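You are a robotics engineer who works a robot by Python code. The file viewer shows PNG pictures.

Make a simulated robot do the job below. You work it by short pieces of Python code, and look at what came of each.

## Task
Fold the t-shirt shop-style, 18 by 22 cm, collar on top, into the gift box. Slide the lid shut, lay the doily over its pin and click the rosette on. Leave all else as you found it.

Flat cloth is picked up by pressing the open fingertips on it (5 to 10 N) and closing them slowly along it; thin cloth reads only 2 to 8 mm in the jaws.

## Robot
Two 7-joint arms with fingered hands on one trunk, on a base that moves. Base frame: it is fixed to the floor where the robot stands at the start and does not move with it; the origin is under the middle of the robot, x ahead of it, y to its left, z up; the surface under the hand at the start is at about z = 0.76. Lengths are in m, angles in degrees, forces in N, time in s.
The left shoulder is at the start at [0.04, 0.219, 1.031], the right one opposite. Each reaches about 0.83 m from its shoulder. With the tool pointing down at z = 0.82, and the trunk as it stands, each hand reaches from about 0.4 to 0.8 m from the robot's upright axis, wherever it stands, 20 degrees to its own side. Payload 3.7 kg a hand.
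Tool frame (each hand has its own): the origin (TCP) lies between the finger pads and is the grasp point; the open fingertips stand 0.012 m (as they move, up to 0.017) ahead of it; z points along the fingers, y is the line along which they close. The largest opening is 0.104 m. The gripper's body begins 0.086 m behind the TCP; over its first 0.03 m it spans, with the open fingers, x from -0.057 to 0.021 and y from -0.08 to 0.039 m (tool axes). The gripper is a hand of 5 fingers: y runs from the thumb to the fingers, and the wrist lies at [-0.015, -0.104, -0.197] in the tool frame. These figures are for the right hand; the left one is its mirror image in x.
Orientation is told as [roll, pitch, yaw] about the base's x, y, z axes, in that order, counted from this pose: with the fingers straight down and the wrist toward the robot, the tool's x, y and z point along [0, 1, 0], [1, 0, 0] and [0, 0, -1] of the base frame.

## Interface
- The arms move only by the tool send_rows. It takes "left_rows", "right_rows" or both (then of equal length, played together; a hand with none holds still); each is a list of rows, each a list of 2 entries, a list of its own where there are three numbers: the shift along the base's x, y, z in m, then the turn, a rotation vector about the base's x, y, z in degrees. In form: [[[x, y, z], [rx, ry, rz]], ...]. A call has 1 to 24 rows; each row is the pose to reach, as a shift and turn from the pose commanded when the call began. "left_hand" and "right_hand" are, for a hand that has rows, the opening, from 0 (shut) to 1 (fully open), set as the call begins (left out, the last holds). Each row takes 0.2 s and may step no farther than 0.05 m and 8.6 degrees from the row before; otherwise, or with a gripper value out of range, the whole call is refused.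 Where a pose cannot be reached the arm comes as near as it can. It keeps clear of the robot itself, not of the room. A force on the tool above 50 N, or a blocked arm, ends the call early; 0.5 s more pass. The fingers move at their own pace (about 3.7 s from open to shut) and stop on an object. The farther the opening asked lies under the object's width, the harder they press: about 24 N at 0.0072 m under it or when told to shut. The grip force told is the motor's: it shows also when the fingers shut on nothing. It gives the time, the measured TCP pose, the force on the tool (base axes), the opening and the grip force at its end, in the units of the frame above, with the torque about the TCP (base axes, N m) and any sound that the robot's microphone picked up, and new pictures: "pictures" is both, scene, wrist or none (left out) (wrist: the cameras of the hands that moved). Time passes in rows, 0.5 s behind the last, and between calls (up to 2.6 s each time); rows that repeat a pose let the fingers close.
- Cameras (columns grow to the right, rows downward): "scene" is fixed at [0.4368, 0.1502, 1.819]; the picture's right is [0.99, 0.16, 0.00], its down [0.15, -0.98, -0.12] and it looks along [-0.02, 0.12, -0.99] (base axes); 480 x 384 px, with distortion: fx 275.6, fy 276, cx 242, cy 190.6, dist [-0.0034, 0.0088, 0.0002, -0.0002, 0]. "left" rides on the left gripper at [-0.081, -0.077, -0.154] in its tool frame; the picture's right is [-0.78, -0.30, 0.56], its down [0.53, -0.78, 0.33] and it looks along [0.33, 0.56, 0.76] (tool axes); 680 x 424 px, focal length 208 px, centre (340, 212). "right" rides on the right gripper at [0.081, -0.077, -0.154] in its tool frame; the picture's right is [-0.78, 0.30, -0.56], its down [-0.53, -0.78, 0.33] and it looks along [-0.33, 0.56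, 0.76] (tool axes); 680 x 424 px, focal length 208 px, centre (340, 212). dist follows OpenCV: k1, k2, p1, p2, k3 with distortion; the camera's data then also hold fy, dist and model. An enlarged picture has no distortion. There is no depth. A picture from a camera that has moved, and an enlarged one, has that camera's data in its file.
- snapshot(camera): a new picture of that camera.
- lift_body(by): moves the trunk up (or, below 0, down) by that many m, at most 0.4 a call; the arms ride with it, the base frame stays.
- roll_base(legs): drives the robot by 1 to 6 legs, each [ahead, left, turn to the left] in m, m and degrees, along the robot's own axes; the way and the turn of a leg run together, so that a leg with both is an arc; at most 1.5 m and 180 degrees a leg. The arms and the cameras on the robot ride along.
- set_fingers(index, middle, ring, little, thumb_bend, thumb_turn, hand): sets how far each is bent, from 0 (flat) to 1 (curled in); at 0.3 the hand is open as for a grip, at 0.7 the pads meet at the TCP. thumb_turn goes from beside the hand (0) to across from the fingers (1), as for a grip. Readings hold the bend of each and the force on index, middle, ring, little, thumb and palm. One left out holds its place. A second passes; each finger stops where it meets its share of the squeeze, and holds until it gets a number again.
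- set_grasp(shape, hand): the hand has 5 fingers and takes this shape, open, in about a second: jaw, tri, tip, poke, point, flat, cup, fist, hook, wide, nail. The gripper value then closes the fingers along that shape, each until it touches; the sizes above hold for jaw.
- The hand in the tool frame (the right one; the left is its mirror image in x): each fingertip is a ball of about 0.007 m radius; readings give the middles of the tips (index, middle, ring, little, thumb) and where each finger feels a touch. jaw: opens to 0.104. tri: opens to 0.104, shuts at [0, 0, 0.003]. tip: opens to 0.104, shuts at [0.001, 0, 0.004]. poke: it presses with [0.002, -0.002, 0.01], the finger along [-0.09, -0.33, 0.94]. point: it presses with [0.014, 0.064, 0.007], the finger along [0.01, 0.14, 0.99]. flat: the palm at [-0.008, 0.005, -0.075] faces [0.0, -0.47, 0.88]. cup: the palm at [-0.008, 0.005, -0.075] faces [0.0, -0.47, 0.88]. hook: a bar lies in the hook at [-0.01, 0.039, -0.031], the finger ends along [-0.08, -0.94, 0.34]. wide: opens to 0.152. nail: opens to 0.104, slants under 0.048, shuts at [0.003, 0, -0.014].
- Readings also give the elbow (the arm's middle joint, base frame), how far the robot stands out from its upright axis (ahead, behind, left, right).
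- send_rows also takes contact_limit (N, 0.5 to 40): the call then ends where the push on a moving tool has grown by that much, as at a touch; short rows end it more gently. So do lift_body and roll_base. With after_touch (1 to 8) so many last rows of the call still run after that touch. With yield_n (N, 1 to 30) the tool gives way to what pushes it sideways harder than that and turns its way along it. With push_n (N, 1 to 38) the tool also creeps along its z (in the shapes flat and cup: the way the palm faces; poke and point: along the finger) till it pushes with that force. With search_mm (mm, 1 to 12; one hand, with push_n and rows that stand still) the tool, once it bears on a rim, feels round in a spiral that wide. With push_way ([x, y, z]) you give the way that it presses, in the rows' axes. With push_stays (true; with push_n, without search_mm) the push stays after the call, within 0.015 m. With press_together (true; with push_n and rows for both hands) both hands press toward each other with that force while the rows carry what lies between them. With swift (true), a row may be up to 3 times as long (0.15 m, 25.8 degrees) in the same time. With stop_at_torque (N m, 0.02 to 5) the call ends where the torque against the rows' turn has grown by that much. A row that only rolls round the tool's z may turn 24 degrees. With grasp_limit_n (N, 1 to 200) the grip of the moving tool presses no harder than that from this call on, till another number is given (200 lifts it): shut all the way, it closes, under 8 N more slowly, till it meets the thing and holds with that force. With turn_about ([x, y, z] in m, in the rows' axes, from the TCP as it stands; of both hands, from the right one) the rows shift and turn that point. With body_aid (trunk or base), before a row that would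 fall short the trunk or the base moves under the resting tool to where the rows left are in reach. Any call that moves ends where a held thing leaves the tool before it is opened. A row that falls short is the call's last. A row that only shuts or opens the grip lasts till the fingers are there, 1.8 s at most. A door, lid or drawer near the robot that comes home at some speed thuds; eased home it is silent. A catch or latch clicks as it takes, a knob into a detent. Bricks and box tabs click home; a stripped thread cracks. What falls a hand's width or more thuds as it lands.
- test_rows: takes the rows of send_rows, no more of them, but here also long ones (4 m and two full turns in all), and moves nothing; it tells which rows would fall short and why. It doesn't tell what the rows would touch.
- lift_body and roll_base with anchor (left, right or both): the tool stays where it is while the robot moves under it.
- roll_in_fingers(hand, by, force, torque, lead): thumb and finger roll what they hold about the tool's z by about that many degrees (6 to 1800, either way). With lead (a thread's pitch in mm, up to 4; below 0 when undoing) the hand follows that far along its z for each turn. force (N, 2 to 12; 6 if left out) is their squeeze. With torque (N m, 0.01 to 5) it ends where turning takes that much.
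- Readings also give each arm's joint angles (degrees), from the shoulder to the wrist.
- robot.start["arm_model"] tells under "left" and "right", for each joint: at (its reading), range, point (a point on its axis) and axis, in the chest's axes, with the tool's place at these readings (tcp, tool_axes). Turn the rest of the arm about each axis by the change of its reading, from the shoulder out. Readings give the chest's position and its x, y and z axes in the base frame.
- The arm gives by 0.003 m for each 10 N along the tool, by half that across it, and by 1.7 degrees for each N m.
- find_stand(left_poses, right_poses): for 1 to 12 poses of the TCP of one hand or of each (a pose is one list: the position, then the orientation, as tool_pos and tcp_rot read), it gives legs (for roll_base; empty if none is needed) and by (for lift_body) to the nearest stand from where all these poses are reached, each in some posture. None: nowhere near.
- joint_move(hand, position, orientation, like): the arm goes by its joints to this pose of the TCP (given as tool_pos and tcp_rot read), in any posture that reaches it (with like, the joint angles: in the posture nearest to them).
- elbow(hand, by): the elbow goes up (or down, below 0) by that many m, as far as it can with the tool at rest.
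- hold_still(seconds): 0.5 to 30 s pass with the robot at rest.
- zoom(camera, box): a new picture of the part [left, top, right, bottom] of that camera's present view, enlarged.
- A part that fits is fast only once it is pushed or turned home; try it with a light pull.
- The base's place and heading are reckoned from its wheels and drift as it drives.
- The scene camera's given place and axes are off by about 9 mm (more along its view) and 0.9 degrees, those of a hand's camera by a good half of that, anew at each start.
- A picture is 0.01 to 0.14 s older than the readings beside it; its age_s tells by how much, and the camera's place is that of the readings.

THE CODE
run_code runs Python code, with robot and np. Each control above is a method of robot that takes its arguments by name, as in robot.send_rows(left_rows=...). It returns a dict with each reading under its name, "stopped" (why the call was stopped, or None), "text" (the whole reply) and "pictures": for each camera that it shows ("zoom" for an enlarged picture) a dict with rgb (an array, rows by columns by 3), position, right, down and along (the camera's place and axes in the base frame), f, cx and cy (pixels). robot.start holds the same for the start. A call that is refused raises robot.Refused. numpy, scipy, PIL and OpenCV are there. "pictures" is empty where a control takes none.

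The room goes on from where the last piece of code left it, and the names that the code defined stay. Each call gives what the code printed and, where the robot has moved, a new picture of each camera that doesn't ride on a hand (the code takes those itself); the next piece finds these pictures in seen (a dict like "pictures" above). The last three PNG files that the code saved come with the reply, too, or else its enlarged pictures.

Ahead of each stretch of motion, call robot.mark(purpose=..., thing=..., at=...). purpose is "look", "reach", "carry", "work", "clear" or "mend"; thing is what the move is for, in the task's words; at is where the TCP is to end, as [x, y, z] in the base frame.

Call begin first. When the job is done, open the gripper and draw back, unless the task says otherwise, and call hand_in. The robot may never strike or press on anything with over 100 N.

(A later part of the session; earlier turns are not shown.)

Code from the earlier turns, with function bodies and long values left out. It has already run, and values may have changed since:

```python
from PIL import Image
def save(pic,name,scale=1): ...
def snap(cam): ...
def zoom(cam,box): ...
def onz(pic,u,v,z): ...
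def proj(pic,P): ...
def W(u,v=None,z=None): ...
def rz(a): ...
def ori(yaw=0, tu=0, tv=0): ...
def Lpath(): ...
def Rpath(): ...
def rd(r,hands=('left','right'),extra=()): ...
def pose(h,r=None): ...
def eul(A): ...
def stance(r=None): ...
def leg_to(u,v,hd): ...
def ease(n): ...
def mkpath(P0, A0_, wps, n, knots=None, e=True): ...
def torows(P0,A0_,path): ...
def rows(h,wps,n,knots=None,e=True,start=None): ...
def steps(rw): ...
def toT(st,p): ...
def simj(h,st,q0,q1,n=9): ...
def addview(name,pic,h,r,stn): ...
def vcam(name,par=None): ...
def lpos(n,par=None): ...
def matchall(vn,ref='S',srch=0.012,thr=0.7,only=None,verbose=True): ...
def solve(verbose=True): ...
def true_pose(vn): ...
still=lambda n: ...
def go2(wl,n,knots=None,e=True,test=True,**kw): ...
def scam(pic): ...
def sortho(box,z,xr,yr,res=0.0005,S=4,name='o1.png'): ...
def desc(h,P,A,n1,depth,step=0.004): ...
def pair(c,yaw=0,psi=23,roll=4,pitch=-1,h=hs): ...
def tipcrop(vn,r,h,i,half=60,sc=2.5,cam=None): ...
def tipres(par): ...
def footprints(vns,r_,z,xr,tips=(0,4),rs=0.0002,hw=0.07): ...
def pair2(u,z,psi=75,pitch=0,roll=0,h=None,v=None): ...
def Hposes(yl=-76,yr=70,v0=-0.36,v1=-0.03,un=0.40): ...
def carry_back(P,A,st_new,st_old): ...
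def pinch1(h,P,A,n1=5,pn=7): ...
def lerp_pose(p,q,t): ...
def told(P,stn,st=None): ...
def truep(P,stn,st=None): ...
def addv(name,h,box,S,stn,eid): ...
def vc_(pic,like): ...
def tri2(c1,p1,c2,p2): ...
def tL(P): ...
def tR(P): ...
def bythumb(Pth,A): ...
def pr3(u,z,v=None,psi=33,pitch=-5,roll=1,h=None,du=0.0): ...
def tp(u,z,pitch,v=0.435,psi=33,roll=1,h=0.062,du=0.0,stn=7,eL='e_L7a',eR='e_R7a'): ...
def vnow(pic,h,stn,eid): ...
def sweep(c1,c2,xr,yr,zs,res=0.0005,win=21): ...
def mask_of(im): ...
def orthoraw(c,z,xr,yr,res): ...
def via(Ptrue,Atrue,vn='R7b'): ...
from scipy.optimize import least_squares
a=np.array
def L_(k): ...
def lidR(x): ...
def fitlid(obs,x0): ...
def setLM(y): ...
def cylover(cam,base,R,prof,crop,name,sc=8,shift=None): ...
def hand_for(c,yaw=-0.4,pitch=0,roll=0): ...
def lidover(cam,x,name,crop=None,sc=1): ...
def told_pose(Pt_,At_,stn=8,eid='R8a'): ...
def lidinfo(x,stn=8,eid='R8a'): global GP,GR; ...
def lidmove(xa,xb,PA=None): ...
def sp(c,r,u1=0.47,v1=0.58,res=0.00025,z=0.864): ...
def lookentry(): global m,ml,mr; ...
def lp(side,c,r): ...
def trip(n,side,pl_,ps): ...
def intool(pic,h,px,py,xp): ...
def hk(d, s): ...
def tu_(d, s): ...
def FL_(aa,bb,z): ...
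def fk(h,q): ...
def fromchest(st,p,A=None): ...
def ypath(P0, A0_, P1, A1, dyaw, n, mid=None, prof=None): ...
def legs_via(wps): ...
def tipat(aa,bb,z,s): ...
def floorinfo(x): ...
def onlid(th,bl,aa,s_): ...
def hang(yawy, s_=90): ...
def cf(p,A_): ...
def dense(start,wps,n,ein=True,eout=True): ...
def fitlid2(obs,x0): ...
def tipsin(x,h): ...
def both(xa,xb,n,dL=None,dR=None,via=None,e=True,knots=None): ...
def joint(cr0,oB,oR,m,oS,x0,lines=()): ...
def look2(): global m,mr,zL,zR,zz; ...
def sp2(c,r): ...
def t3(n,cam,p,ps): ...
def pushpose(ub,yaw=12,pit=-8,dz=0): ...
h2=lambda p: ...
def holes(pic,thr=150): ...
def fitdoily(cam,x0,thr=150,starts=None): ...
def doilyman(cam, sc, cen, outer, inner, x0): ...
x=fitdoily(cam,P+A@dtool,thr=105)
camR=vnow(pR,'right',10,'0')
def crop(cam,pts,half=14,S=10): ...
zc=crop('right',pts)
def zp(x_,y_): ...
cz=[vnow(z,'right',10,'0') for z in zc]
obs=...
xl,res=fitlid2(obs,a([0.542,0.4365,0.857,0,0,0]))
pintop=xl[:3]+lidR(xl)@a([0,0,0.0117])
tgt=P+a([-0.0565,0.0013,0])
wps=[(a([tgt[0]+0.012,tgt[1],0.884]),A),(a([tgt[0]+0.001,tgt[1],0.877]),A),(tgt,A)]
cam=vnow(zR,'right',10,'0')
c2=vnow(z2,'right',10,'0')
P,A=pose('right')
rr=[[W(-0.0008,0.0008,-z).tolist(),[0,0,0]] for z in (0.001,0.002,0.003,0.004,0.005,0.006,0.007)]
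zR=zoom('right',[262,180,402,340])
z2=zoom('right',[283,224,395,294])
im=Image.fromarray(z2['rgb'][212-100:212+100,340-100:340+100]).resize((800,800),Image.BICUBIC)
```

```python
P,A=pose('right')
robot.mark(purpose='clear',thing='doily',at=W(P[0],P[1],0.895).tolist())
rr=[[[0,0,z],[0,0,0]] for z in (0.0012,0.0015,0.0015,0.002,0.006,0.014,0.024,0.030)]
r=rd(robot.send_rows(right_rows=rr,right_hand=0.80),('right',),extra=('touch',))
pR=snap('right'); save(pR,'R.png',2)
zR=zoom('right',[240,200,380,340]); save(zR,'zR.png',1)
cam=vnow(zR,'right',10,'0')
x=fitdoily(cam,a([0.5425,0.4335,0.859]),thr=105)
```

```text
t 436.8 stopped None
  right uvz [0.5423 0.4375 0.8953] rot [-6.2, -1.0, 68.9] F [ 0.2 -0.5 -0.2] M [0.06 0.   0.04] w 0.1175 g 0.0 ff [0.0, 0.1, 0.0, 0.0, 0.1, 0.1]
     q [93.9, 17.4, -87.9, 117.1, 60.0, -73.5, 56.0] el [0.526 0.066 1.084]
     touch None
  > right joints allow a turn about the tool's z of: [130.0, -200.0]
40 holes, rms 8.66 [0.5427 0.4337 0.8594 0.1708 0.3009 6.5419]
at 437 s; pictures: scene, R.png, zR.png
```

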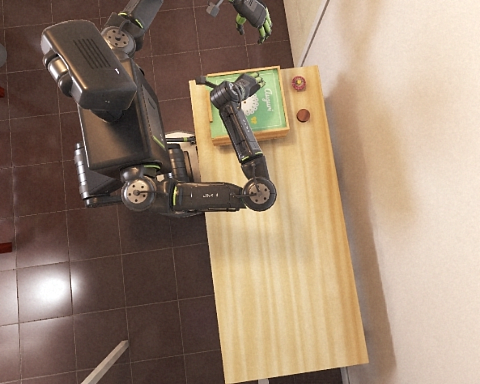

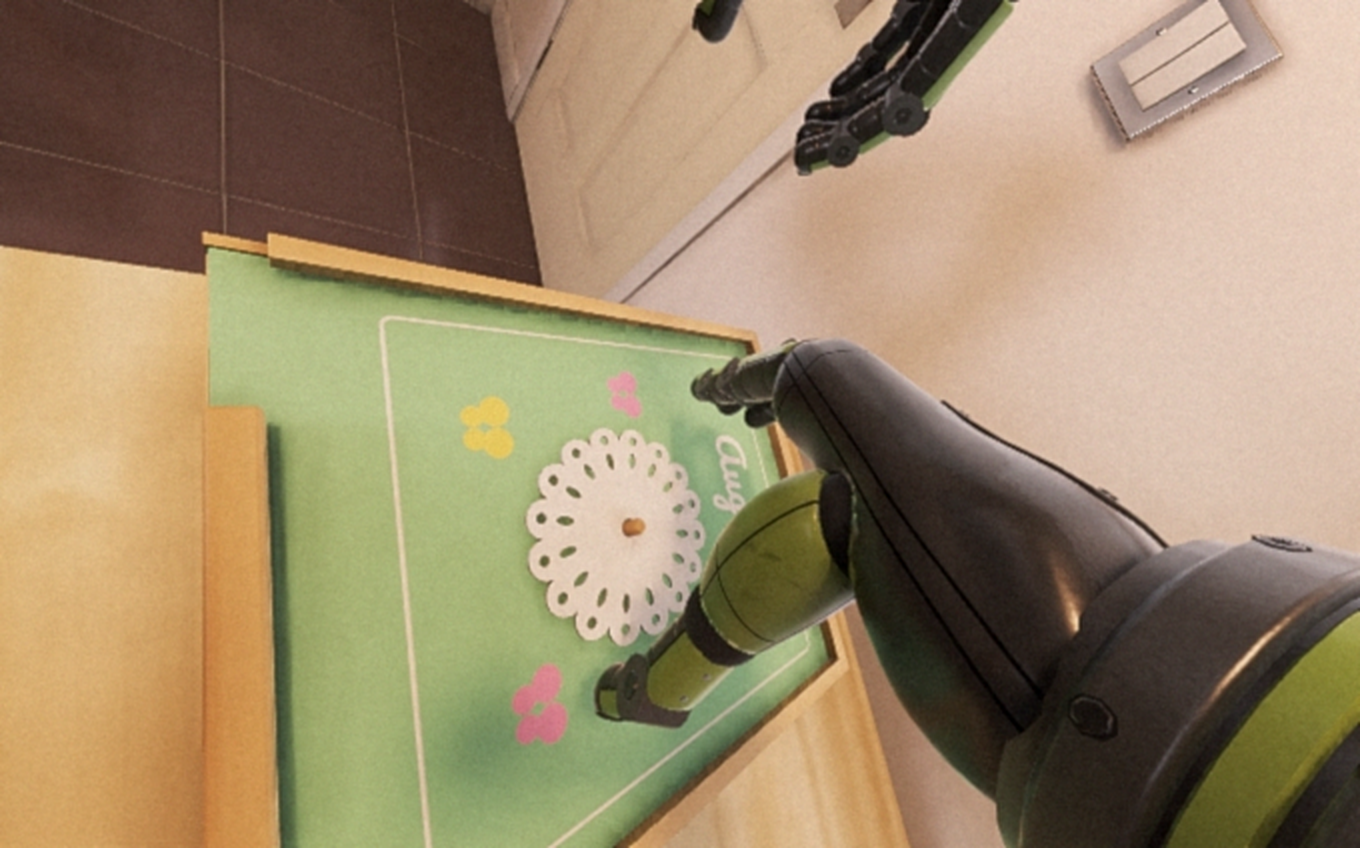

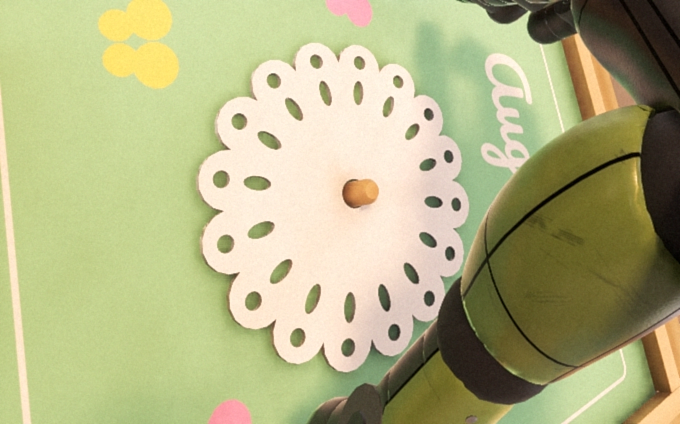

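```python
pL=snap('left'); cL=vnow(pL,'left',10,'0')
zl=zoom('left',[326,166,386,206]); save(zl,'zl.png',1); czl=vnow(zl,'left',10,'0')
PR,AR=pose('right'); PL,AL=pose('left')
Rrel=[AR.T@(camR_:=vnow(pR,'right',10,'0'))[k] for k in('right','down','along')]; prel=AR.T@(camR_['position']-PR)
def futcam(P,A,rel=Rrel,pr=prel): return dict(position=P+A@pr,right=A@rel[0],down=A@rel[1],along=A@rel[2],f=208,cx=340,cy=212)
for yaw in (45,60,75):
    for Pn in ([0.52,0.10,0.90],[0.52,0.15,0.90]):
        c=futcam(a(Pn),ori(yaw)); print(yaw,Pn,proj(c,a([0.5425,0.4335,0.865])),np.round(c['position'],3))
wR=[(a([0.538,0.39,0.925]),AR),(a([0.53,0.27,0.93]),ori(58)),(a([0.52,0.13,0.90]),ori(65))]
wL=[(a([0.70,0.575,0.95]),ori(-38)),(a([0.762,0.537,0.895]),ori(-44)),(a([0.773,0.528,0.835]),ori(-45))]
rR=rows('right',wR,14); rL=rows('left',wL,14)
print(robot.test_rows(left_rows=rL,right_rows=rR)['text'])
print(robot.test_rows(left_rows=rows('left',wL+[(a([0.773,0.528,0.779]),ori(-45)),(a([0.773,0.528,0.88]),ori(-45)),(a([0.70,0.50,0.91]),ori(-45)),(a([0.54,0.44,0.87]),ori(-45))],24))['text'])
```

```text
45 [0.52, 0.1, 0.9] [249.538   11.6755] [0.415 0.105 1.051]
45 [0.52, 0.15, 0.9] [260.1389  41.8982] [0.415 0.155 1.051]
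60 [0.52, 0.1, 0.9] [308.9129  44.1128] [0.417 0.077 1.051]
60 [0.52, 0.15, 0.9] [311.7889  67.0703] [0.417 0.127 1.051]
75 [0.52, 0.1, 0.9] [353.392  76.542] [0.427 0.051 1.051]
75 [0.52, 0.15, 0.9] [351.7555  94.3512] [0.427 0.101 1.051]
every row is in reach
left fingertips at the last pose, as now bent (base frame): [[0.612, 0.71, 0.831], [0.62, 0.725, 0.831], [0.628, 0.74, 0.835], [0.637, 0.751, 0.847], [0.556, 0.747, 0.832]]
right fingertips at the last pose, as now bent (base frame): [[0.463, 0.342, 0.9], [0.481, 0.342, 0.901], [0.496, 0.339, 0.905], [0.512, 0.333, 0.924], [0.451, 0.208, 0.902]]
every row is in reach
left fingertips at the last pose, as now bent (base frame): [[0.415, 0.558, 0.866], [0.423, 0.573, 0.866], [0.431, 0.588, 0.87], [0.44, 0.599, 0.882], [0.359, 0.594, 0.867]]
at 437 s; pictures: scene, zl.png
```

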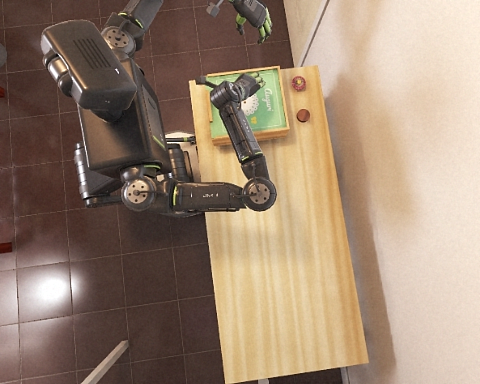

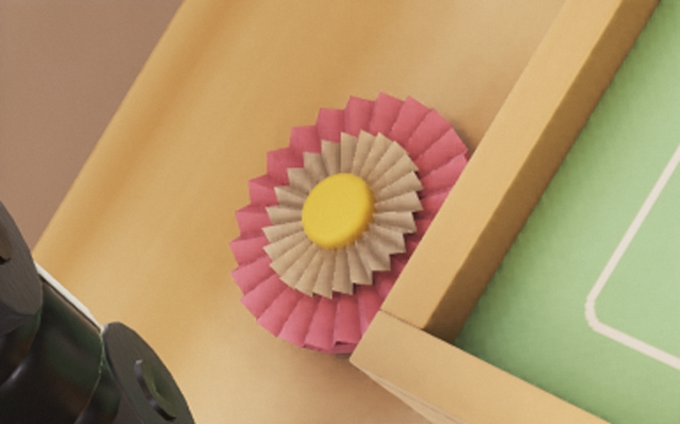

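```python
zl0=czl
robot.mark(purpose='reach',thing='rosette',at=W(0.773,0.528,0.779).tolist())
r=rd(robot.send_rows(left_rows=rL,right_rows=rR,left_hand=0.74),extra=())
pL=snap('left'); save(pL,'L.png',2); cL=vnow(pL,'left',10,'0')
q=proj(cL,a([0.775,0.528,0.778])); print(q)
zl=zoom('left',[q[0]-56,q[1]-35,q[0]+56,q[1]+35]); save(zl,'zl.png',2); czl=vnow(zl,'left',10,'0')
```

```text
t 440.7 stopped None
  left uvz [0.7734 0.5276 0.8354] rot [0.0, 0.0, -28.2] F [-0.1 -0.1  0.2] M [ 0.01 -0.    0.  ] w 0.0773 g 0.0 ff [0.0, 0.1, 0.1, 0.1, 0.0, 0.1]
     q [67.1, 24.7, -47.3, 63.2, 70.9, -73.1, -25.2] el [0.437 0.695 0.96 ]
  right uvz [0.5206 0.1292 0.8994] rot [-0.2, -0.3, 82.1] F [ 0.1 -0.3 -0.1] M [0.03 0.   0.02] w 0.1175 g 0.1 ff [0.0, 0.0, 0.0, 0.0, 0.0, 0.0]
     q [85.8, 83.4, -77.5, 131.0, 103.3, -60.1, -13.9] el [ 0.297 -0.192  1.062]
  > left joints allow a turn about the tool's z of: [30.0, -140.0]
  > right joints allow a turn about the tool's z of: [30.0, -190.0]
[372.8837 260.4105]
at 441 s; pictures: scene, L.png, zl.png
```

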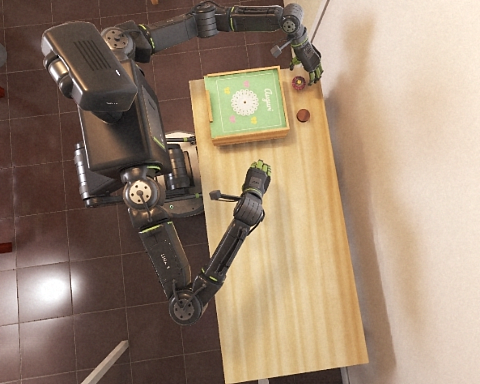

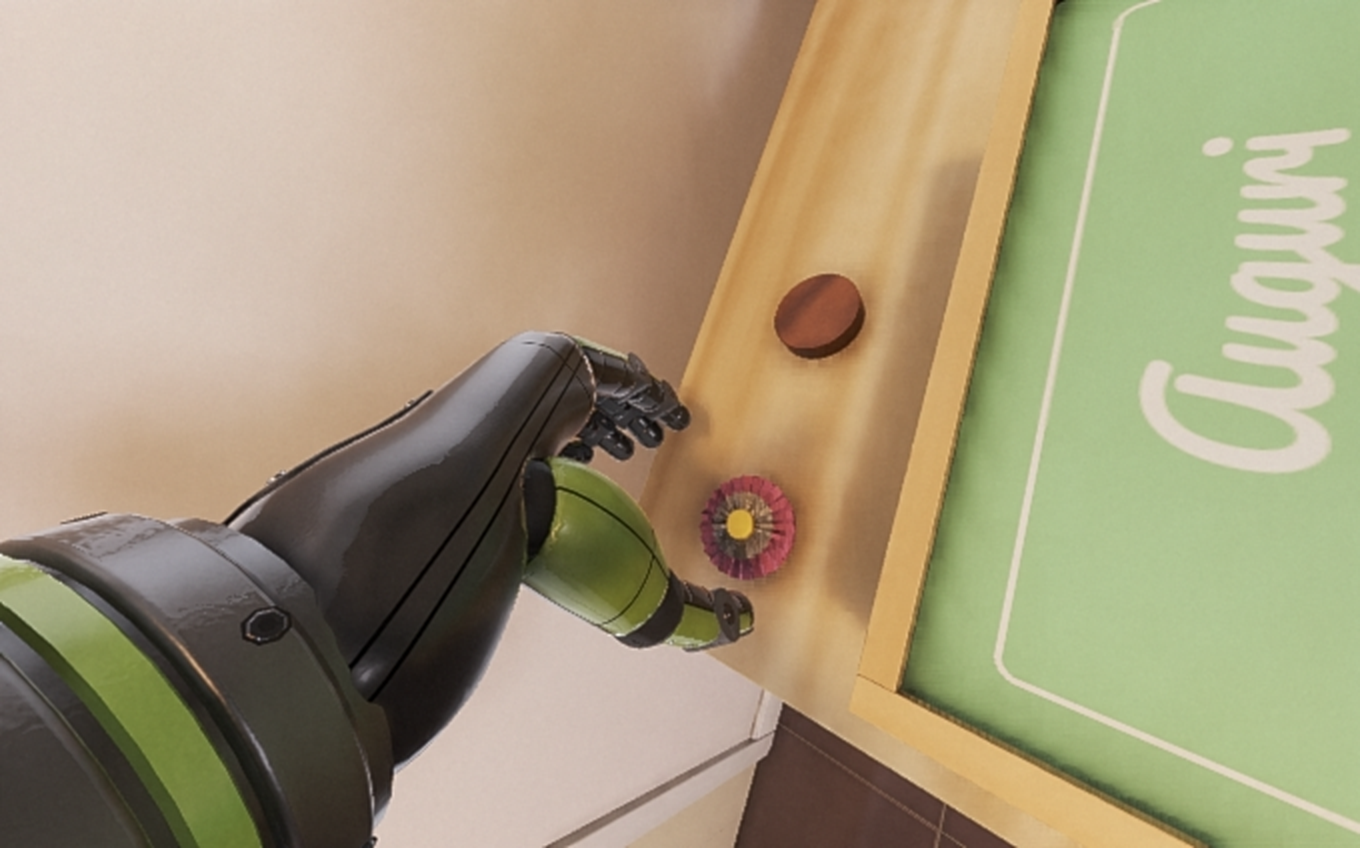

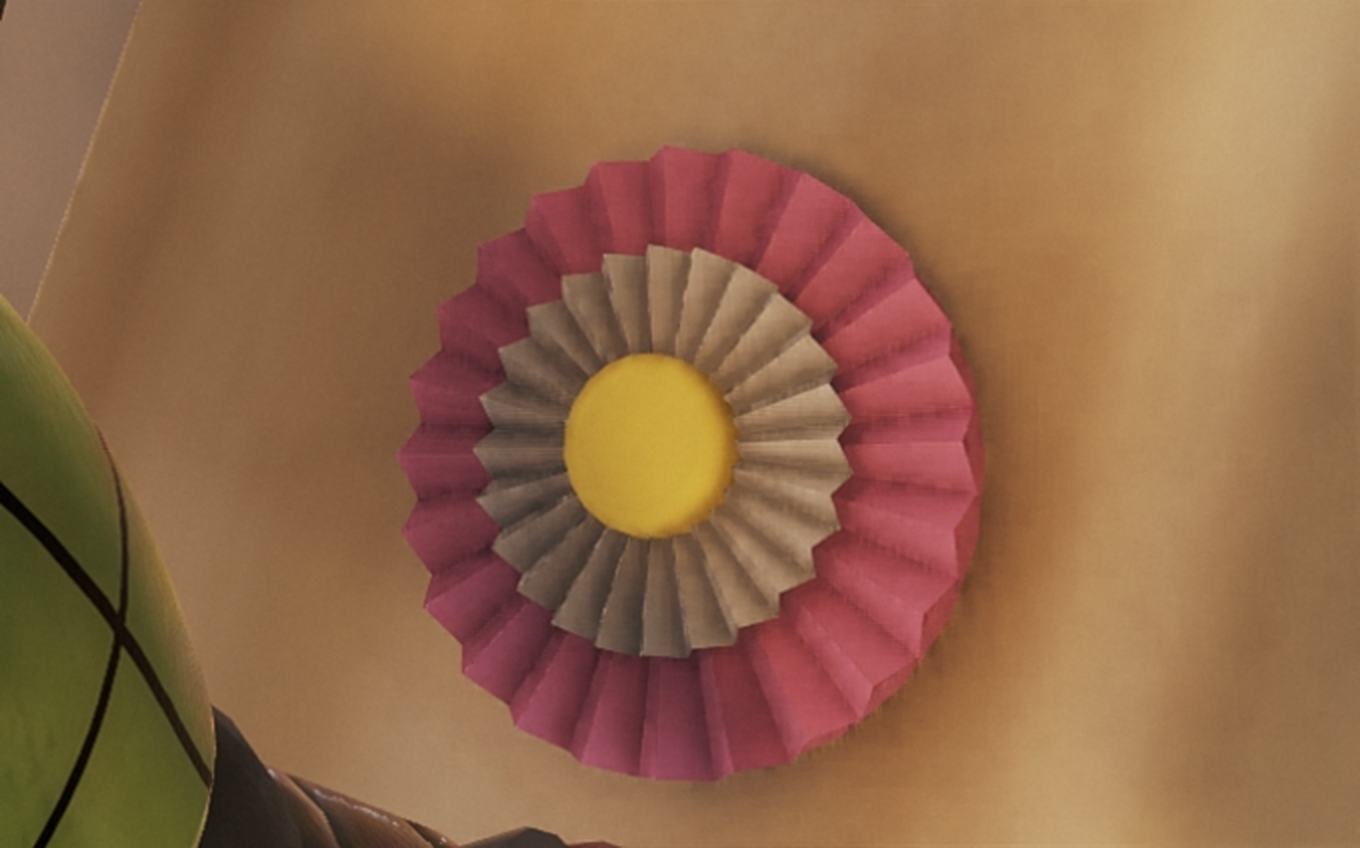

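```python
print(tri2(zl0,(334,209),czl,(322.5,222)))
outer=a([(667,146),(597,163),(534,196),(481,246),(441,308),(411,377),(399,455),(401,533),(425,606),(462,669),(516,725),(868,712),(920,655),(957,578),(974,493),(973,404),(950,322),(909,254),(858,207),(803,172),(735,150)])/2
inner=a([(649,245),(604,254),(563,276),(527,308),(499,348),(480,397),(474,448),(477,498),(492,548),(518,591),(552,624),(595,646),(641,655),(689,657),(735,643),(779,614),(816,577),(840,528),(851,473),(850,418),(836,365),(811,321),(777,291),(737,263),(696,247)])/2
def circ(Pp):
    Am=np.c_[2*Pp[:,:2],np.ones(len(Pp))]; s=np.linalg.lstsq(Am,(Pp[:,:2]**2).sum(1),rcond=None)[0]; rr_=np.sqrt(s[2]+s[0]**2+s[1]**2)
    return s[:2],rr_,np.std(np.linalg.norm(Pp[:,:2]-s[:2],axis=1))
for zt in (0.762,0.7645,0.767):
    Po=a([onz(czl,*p,zt+0.016) for p in outer]); Pi=a([onz(czl,*p,zt+0.020) for p in inner])
    print(zt,circ(Po),circ(Pi),onz(czl,322.5,222,zt+0.022),onz(zl0,334,209,zt+0.022))
c_,_,_=circ(Pi); print(np.round(np.diff(np.degrees(np.unwrap(np.arctan2(Pi[:,1]-c_[1],Pi[:,0]-c_[0])))),1))
```

```text
(array([0.7699, 0.5306, 0.793 ]), np.float64(0.0002675399953258473))
0.762 (array([0.7753, 0.5308]), np.float64(0.02854821072940711), np.float64(0.00020563022495595073)) (array([0.7747, 0.5306]), np.float64(0.01841173928501039), np.float64(0.00028986485551643404)) [0.7746 0.5306 0.784 ] [0.7778 0.5292 0.784 ]
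0.7645 (array([0.774 , 0.5307]), np.float64(0.028210832603998582), np.float64(0.00020320012029962552)) (array([0.7734, 0.5306]), np.float64(0.018189958790056648), np.float64(0.0002863732586535384)) [0.7733 0.5306 0.7865] [0.7756 0.5296 0.7865]
0.767 (array([0.7727, 0.5307]), np.float64(0.02787345447857908), np.float64(0.000200770015643278)) (array([0.7721, 0.5305]), np.float64(0.017968178295127597), np.float64(0.00028288166179063484)) [0.772  0.5306 0.789 ] [0.7735 0.5301 0.789 ]
[14.5 14.3 14.5 14.2 15.  14.5 14.2 15.  14.7 14.2 14.8 14.5 14.5 14.  14.7 13.9 13.9 14.2 14.2 14.6 14.1 13.4 15.1 13.9]
at 441 s; pictures: none, as the robot has not moved
```

```python
tg=a([0.7721,0.5293,0.779])
robot.mark(purpose='reach',thing='rosette',at=W(tg).tolist())
r=rd(robot.send_rows(left_rows=rows('left',[(tg,ori(-45))],7),left_hand=0.68),('left',),extra=('touch','fingertips'))
pL=snap('left'); cL=vnow(pL,'left',10,'0')
q=proj(cL,a([0.7735,0.5307,0.78])); print(q)
zl=zoom('left',[q[0]-80,q[1]-60,q[0]+80,q[1]+60]); save(zl,'zl.png',2); czl2=vnow(zl,'left',10,'0')
print(2*proj(czl2,a([0.7735,0.5307,0.787])))
```

```text
t 442.5 stopped None
  left uvz [0.7721 0.5297 0.7788] rot [0.1, 0.2, -27.8] F [-0.2 -0.2  0.3] M [ 0.05 -0.01  0.03] w 0.0692 g 0.0 ff [0.0, 0.1, 0.0, 0.0, 0.1, 0.1]
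     q [61.8, 24.2, -47.7, 61.4, 69.3, -67.7, -27.9] el [0.427 0.691 0.934]
     touch None
     fingertips [[-0.0058, 0.0413, 0.0041], [0.0106, 0.0427, 0.004], [0.0285, 0.0423, -0.0005], [0.0424, 0.0448, -0.0133], [0.0007, -0.0435, 0.0036]]
  > left joints allow a turn about the tool's z of: [30.0, -140.0]
[343.6837 251.2253]
[648.3403 413.4718]
at 442 s; pictures: scene, zl.png
```

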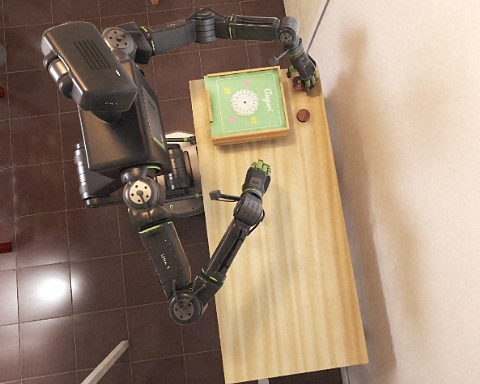

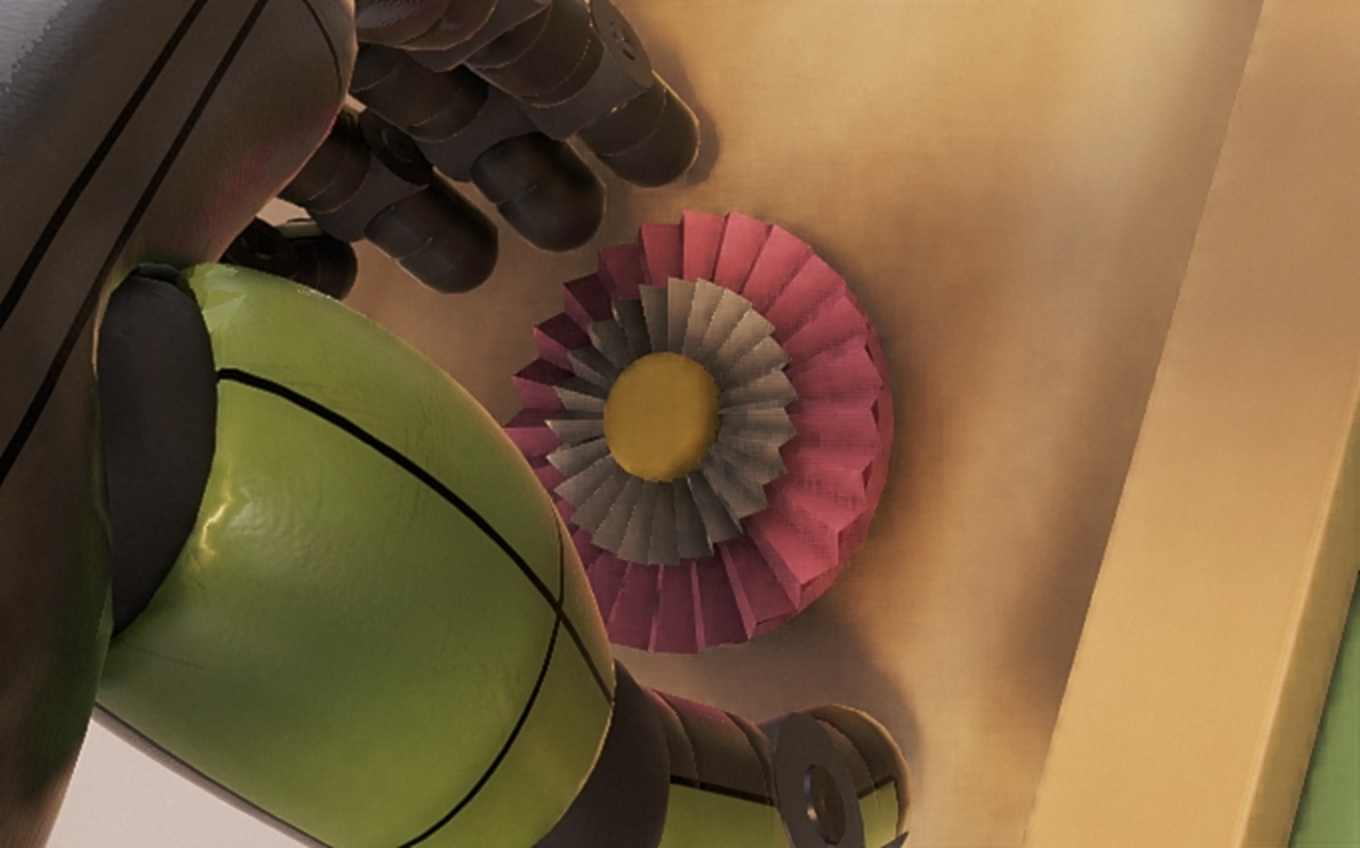

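```python
print(tri2(czl,(322.5,222),czl2,(327.5,207)))
robot.mark(purpose='reach',thing='rosette',at=W(tg).tolist())
r=rd(robot.send_rows(left_rows=[[[0,0,0],[0,0,0]]]*2,left_hand=0.45,grasp_limit_n=10),('left',),extra=('touch','fingertips','bend'))
zl=zoom('left',[q[0]-80,q[1]-60,q[0]+80,q[1]+60]); save(zl,'zl.png',2); czl3=vnow(zl,'left',10,'0')
```

```text
(array([0.7742, 0.5306, 0.7847]), np.float64(0.0001075484068400504))
t 444.2 stopped None
  left uvz [0.7719 0.5297 0.7788] rot [0.1, 0.2, -27.8] F [-0.2 -0.3  0.5] M [ 0.04 -0.    0.02] w 0.0471 g 4.4 ff [3.3, 2.4, 0.0, 0.0, 5.8, 0.1]
     q [61.8, 24.2, -47.7, 61.4, 69.3, -67.8, -27.9] el [0.427 0.691 0.934]
     touch [[-0.0038, 0.0253, 0.004], [0.0121, 0.0269, 0.0041], None, None, [0.0009, -0.0252, 0.0024]]
     fingertips [[-0.0056, 0.0305, 0.0043], [0.0125, 0.0327, 0.0037], [0.0279, 0.0266, -0.0006], [0.0413, 0.0288, -0.0126], [0.0002, -0.0311, 0.0033]]
     bend [0.52, 0.5, 0.56, 0.56, 0.52, 1.0]
  > left joints allow a turn about the tool's z of: [30.0, -140.0]
at 444 s; pictures: scene, zl.png
```

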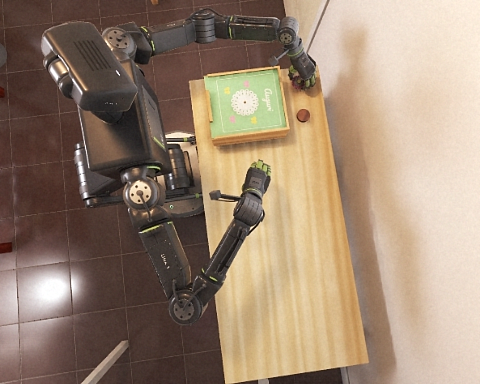

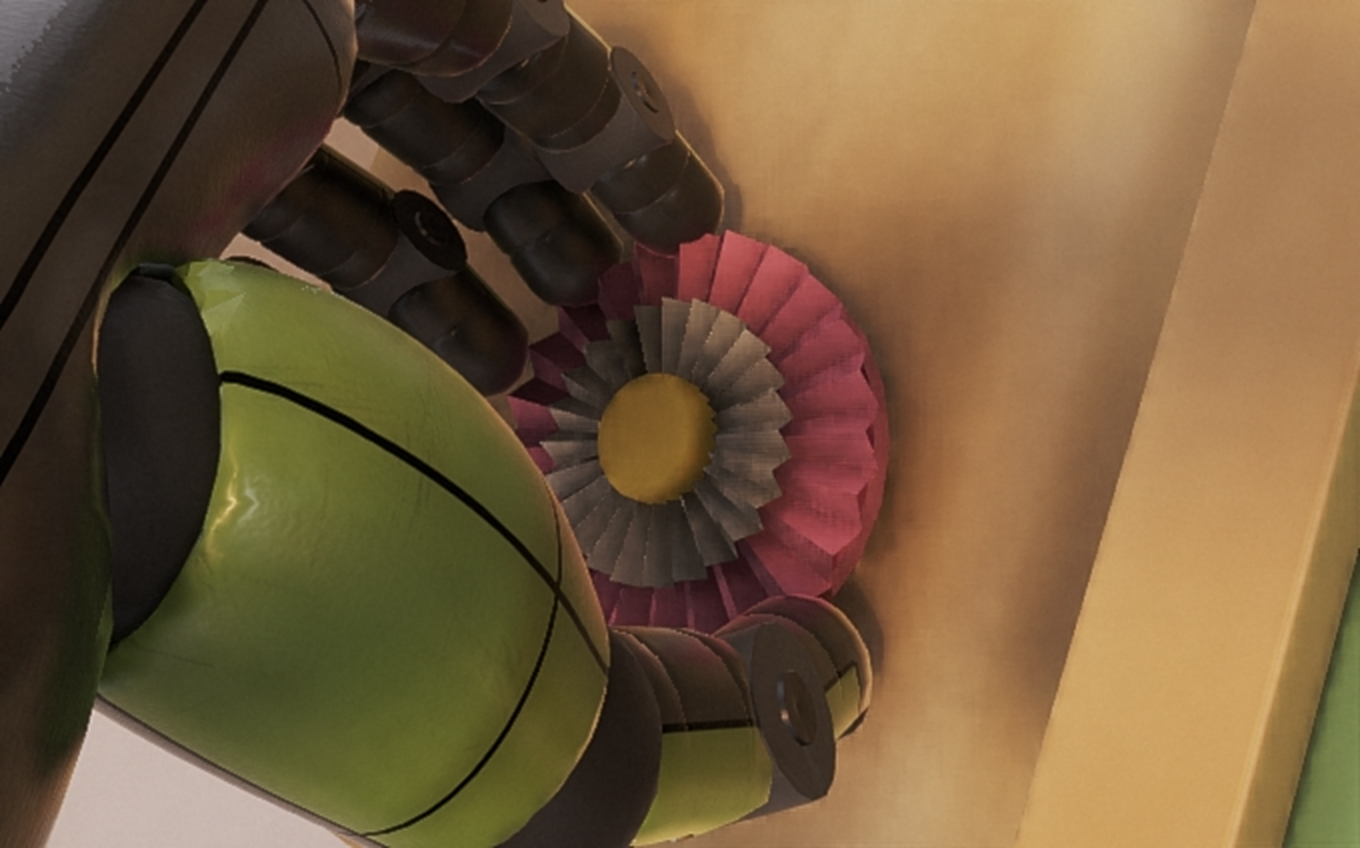

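```python
Pg,Ag=pose('left')
robot.mark(purpose='carry',thing='rosette',at=W(0.540,0.441,0.873).tolist())
wL=[(a([0.771,0.529,0.80]),ori(-45)),(a([0.765,0.526,0.865]),ori(-45)),(a([0.73,0.512,0.905]),ori(-45)),(a([0.65,0.475,0.91]),ori(-45)),(a([0.572,0.441,0.896]),ori(-45))]
rL=rows('left',wL,18)
t=robot.test_rows(left_rows=rL)['text']; print(t)
if t.startswith('every'):
    r=rd(robot.send_rows(left_rows=rL),('left',),extra=('touch','fingertips','bend'))
    pL=snap('left'); save(pL,'L.png',2); cL=vnow(pL,'left',10,'0')
    zl=zoom('left',[q[0]-80,q[1]-60,q[0]+80,q[1]+60]); save(zl,'zl.png',2); czl4=vnow(zl,'left',10,'0')
    pR=snap('right'); save(pR,'R.png',2); cR=vnow(pR,'right',10,'0')
```

```text
every row is in reach
left fingertips at the last pose, as now bent (base frame): [[0.443, 0.569, 0.892], [0.453, 0.584, 0.892], [0.454, 0.6, 0.896], [0.464, 0.612, 0.908], [0.391, 0.603, 0.893]]
t 448.3 stopped None
  left uvz [0.5721 0.4414 0.8957] rot [-0.1, -0.1, -28.1] F [-0.2 -0.2  0.1] M [ 0.03 -0.01  0.03] w 0.0474 g 1.8 ff [1.1, 1.1, 0.0, 0.0, 2.0, 0.0]
     q [60.8, 37.2, -47.8, 120.5, 67.3, -85.9, 18.5] el [0.389 0.751 0.946]
     touch [[-0.0041, 0.0254, 0.0037], [0.0102, 0.0274, 0.0039], None, None, [0.0006, -0.0271, 0.0041]]
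     fingertips [[-0.0056, 0.0305, 0.0043], [0.0114, 0.0322, 0.0043], [0.0279, 0.0266, -0.0006], [0.0419, 0.0265, -0.0122], [-0.0007, -0.0329, 0.0037]]
     bend [0.51, 0.5, 0.56, 0.56, 0.52, 1.0]
  > left joints allow a turn about the tool's z of: [190.0, -170.0]
at 448 s; pictures: scene, L.png, zl.png, R.png
```

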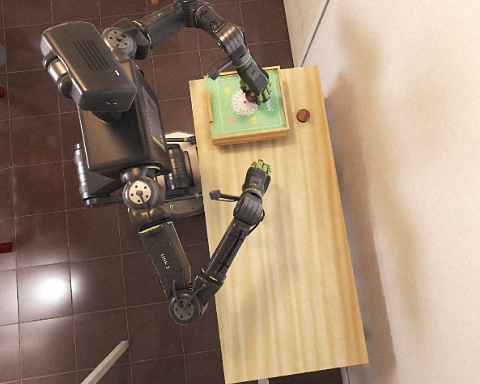

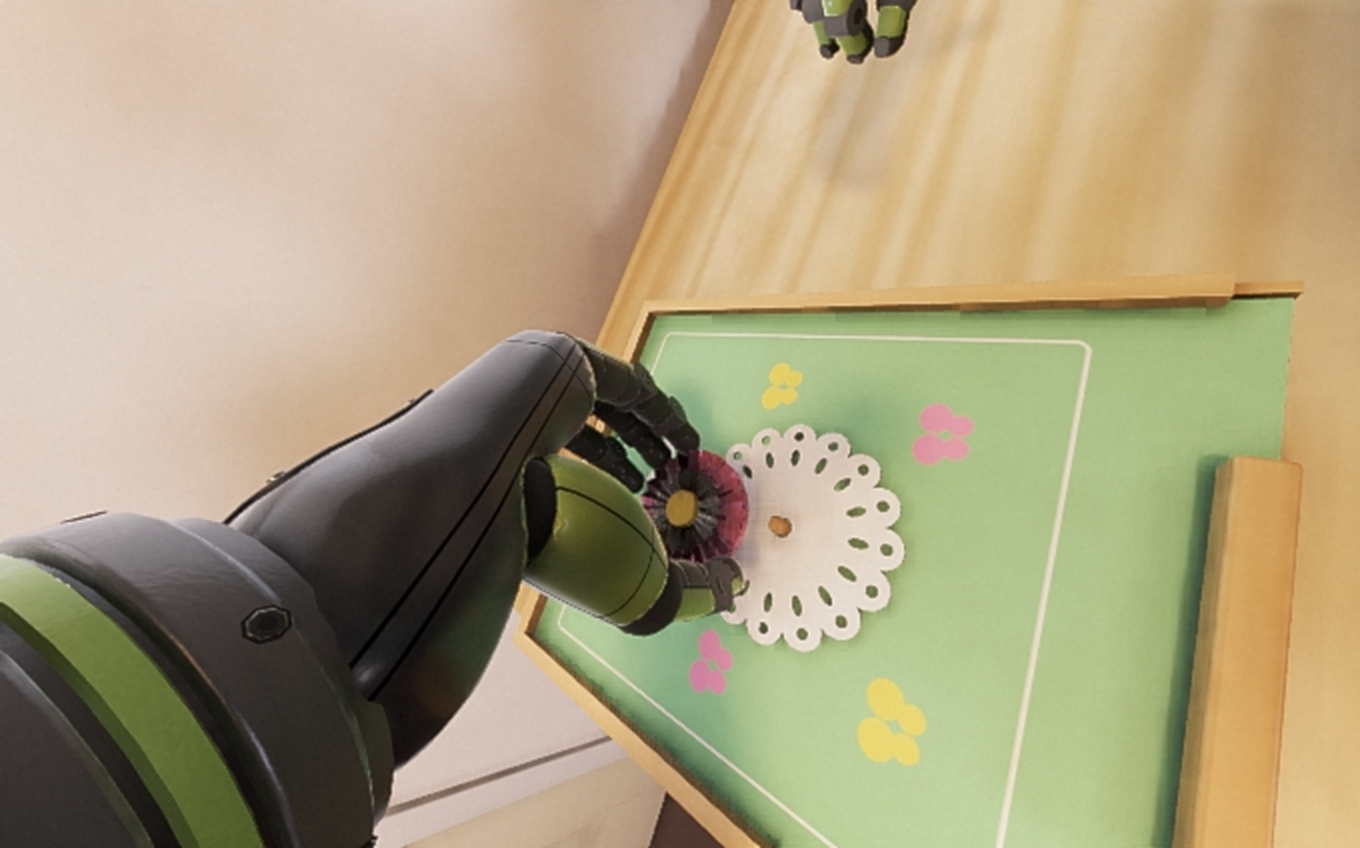

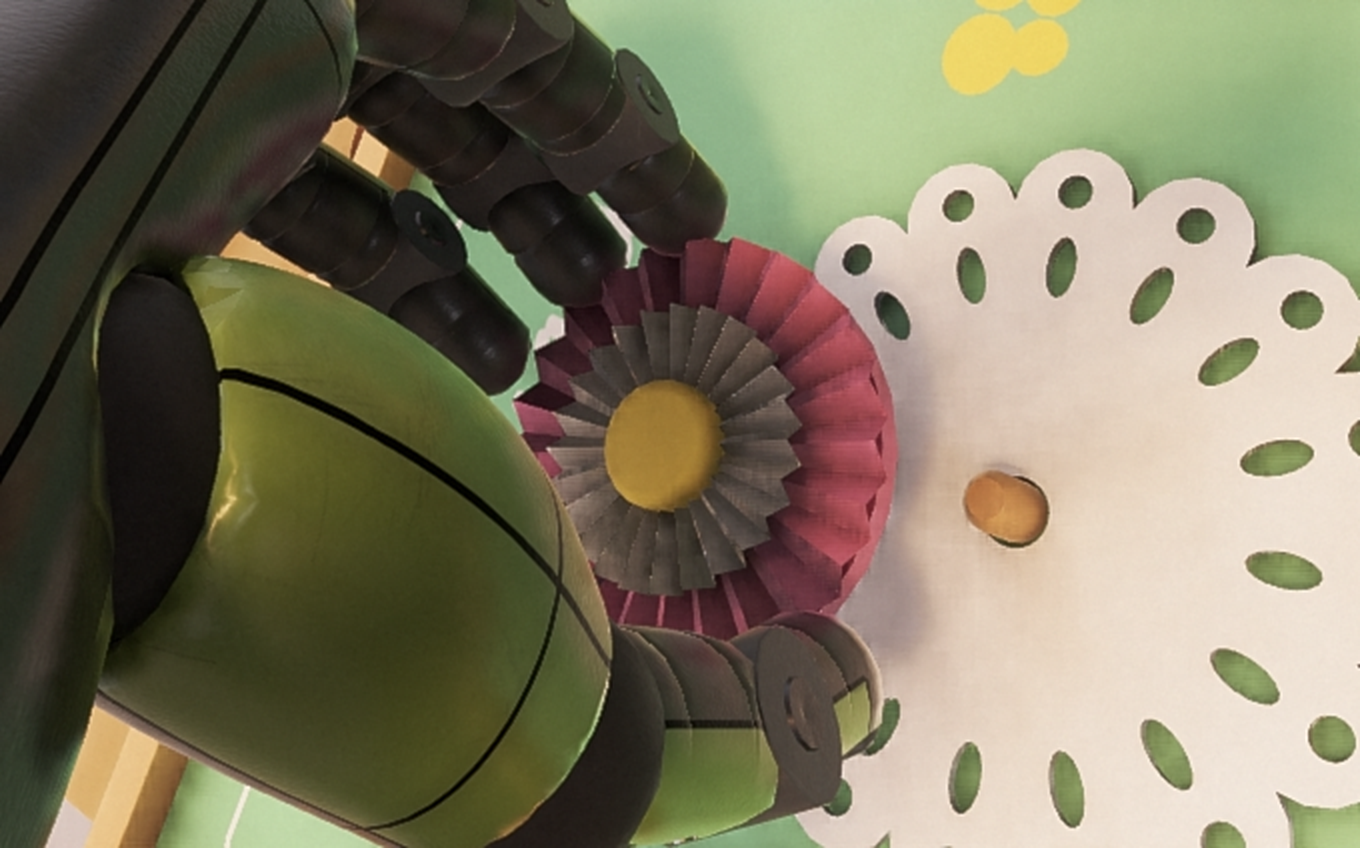

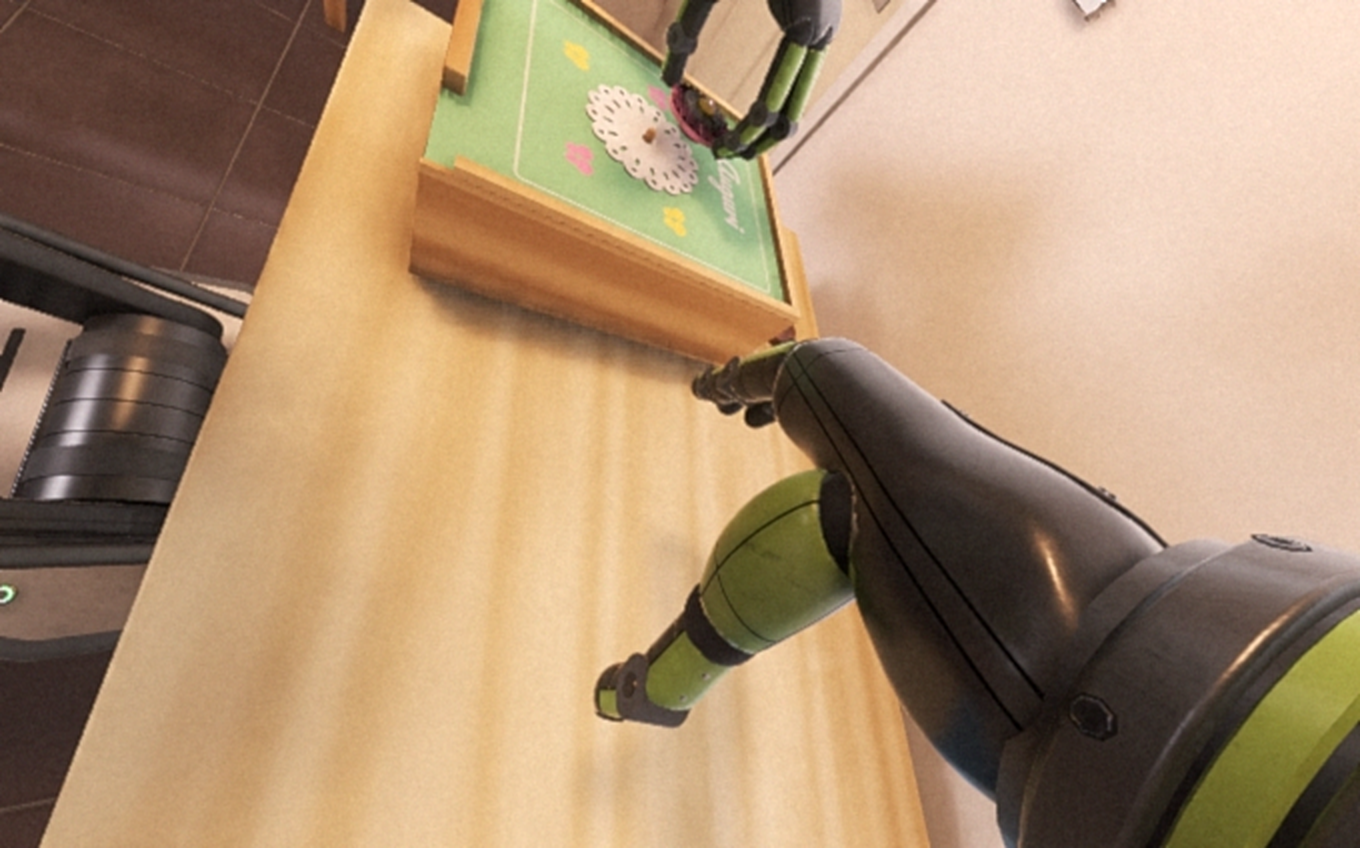

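```python
def fitros(cam,inn,out,btn,x0,fix=False):
    an=np.radians(np.arange(25)*14.4)
    mi=np.c_[0.0182*np.cos(an),0.0182*np.sin(an),0*an+0.020]; mo=np.c_[0.0282*np.cos(an),0.0282*np.sin(an),0*an+0.016]
    best=None
    for s0 in (0,5,10):
      for s1 in (0,7):
        def res(x):
            R=lidR(x); o=[]
            for pts,m in((inn,mi),(out,mo@rz(x[6]).T)):
                qq=a([proj(cam,x[:3]+R@p) for p in m]); i=np.linalg.norm(pts[:,None]-qq[None],axis=2).argmin(1); o+=list((pts-qq[i]).ravel())
            o+=list(btn-proj(cam,x[:3]+R@a([0,0,0.022])))
            return a(o)
        s=least_squares(res,np.r_[x0,0,0,s0,s1],x_scale=[.01]*3+[3]*4,loss='soft_l1')
        if best is None or s.cost<best.cost: best=s
    print('rms',np.round(np.sqrt(np.mean(best.fun**2)),2),np.round(best.x,4)); return best.x
x0=fitros(czl,inner,outer,a([322.5,222]),a([0.7735,0.5307,0.7645]))
in4=a([(671,305),(642,312),(614,326),(590,349),(571,377),(558,410),(547,447),(700,305),(728,314),(755,333),(778,360),(794,391),(802,427),(802,466),(790,505),(772,539),(746,568),(715,586),(683,595),(650,594)])/2
out4=a([(687,241),(733,238),(776,251),(817,279),(851,316),(873,371),(882,430),(880,489),(866,536),(534,349),(513,401)])/2
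PL,AL=pose('left')
x4=fitros(czl4,in4,out4,a([657,443])/2,PL+a([0.002,0.003,-0.015]))
print('hub bottom in tool',AL.T@(x4[:3]-PL),'button',x4[:3]+lidR(x4)@a([0,0,0.022]))
zl=zoom('left',[330,200,460,330]); save(zl,'zl.png',2); czl5=vnow(zl,'left',10,'0')
xd=fitdoily(czl5,a([0.541,0.441,0.858]),thr=125)
for z in (0.865,0.867,0.869): print(onz(czl4,985/2,495/2,z))
zr=zoom('right',[300,30,380,85]); save(zr,'zr.png',2); czr=vnow(zr,'right',10,'0')
```

```text
rms 1.53 [ 0.7752  0.5306  0.7623  0.0283 -2.1921  3.999  -0.0023]
rms 1.34 [  0.5775   0.4452   0.8747  -3.1473  -4.5502  16.9537 -14.432 ]
hub bottom in tool [0.0066 0.001  0.021 ] button [0.5755 0.4459 0.8966]
26 holes, rms 7.96 [0.5449 0.4389 0.8578 0.1214 0.0379 7.0078]
[0.5464 0.4381 0.865 ]
[0.5455 0.4381 0.867 ]
[0.5446 0.4382 0.869 ]
at 448 s; pictures: zl.png, zr.png
```

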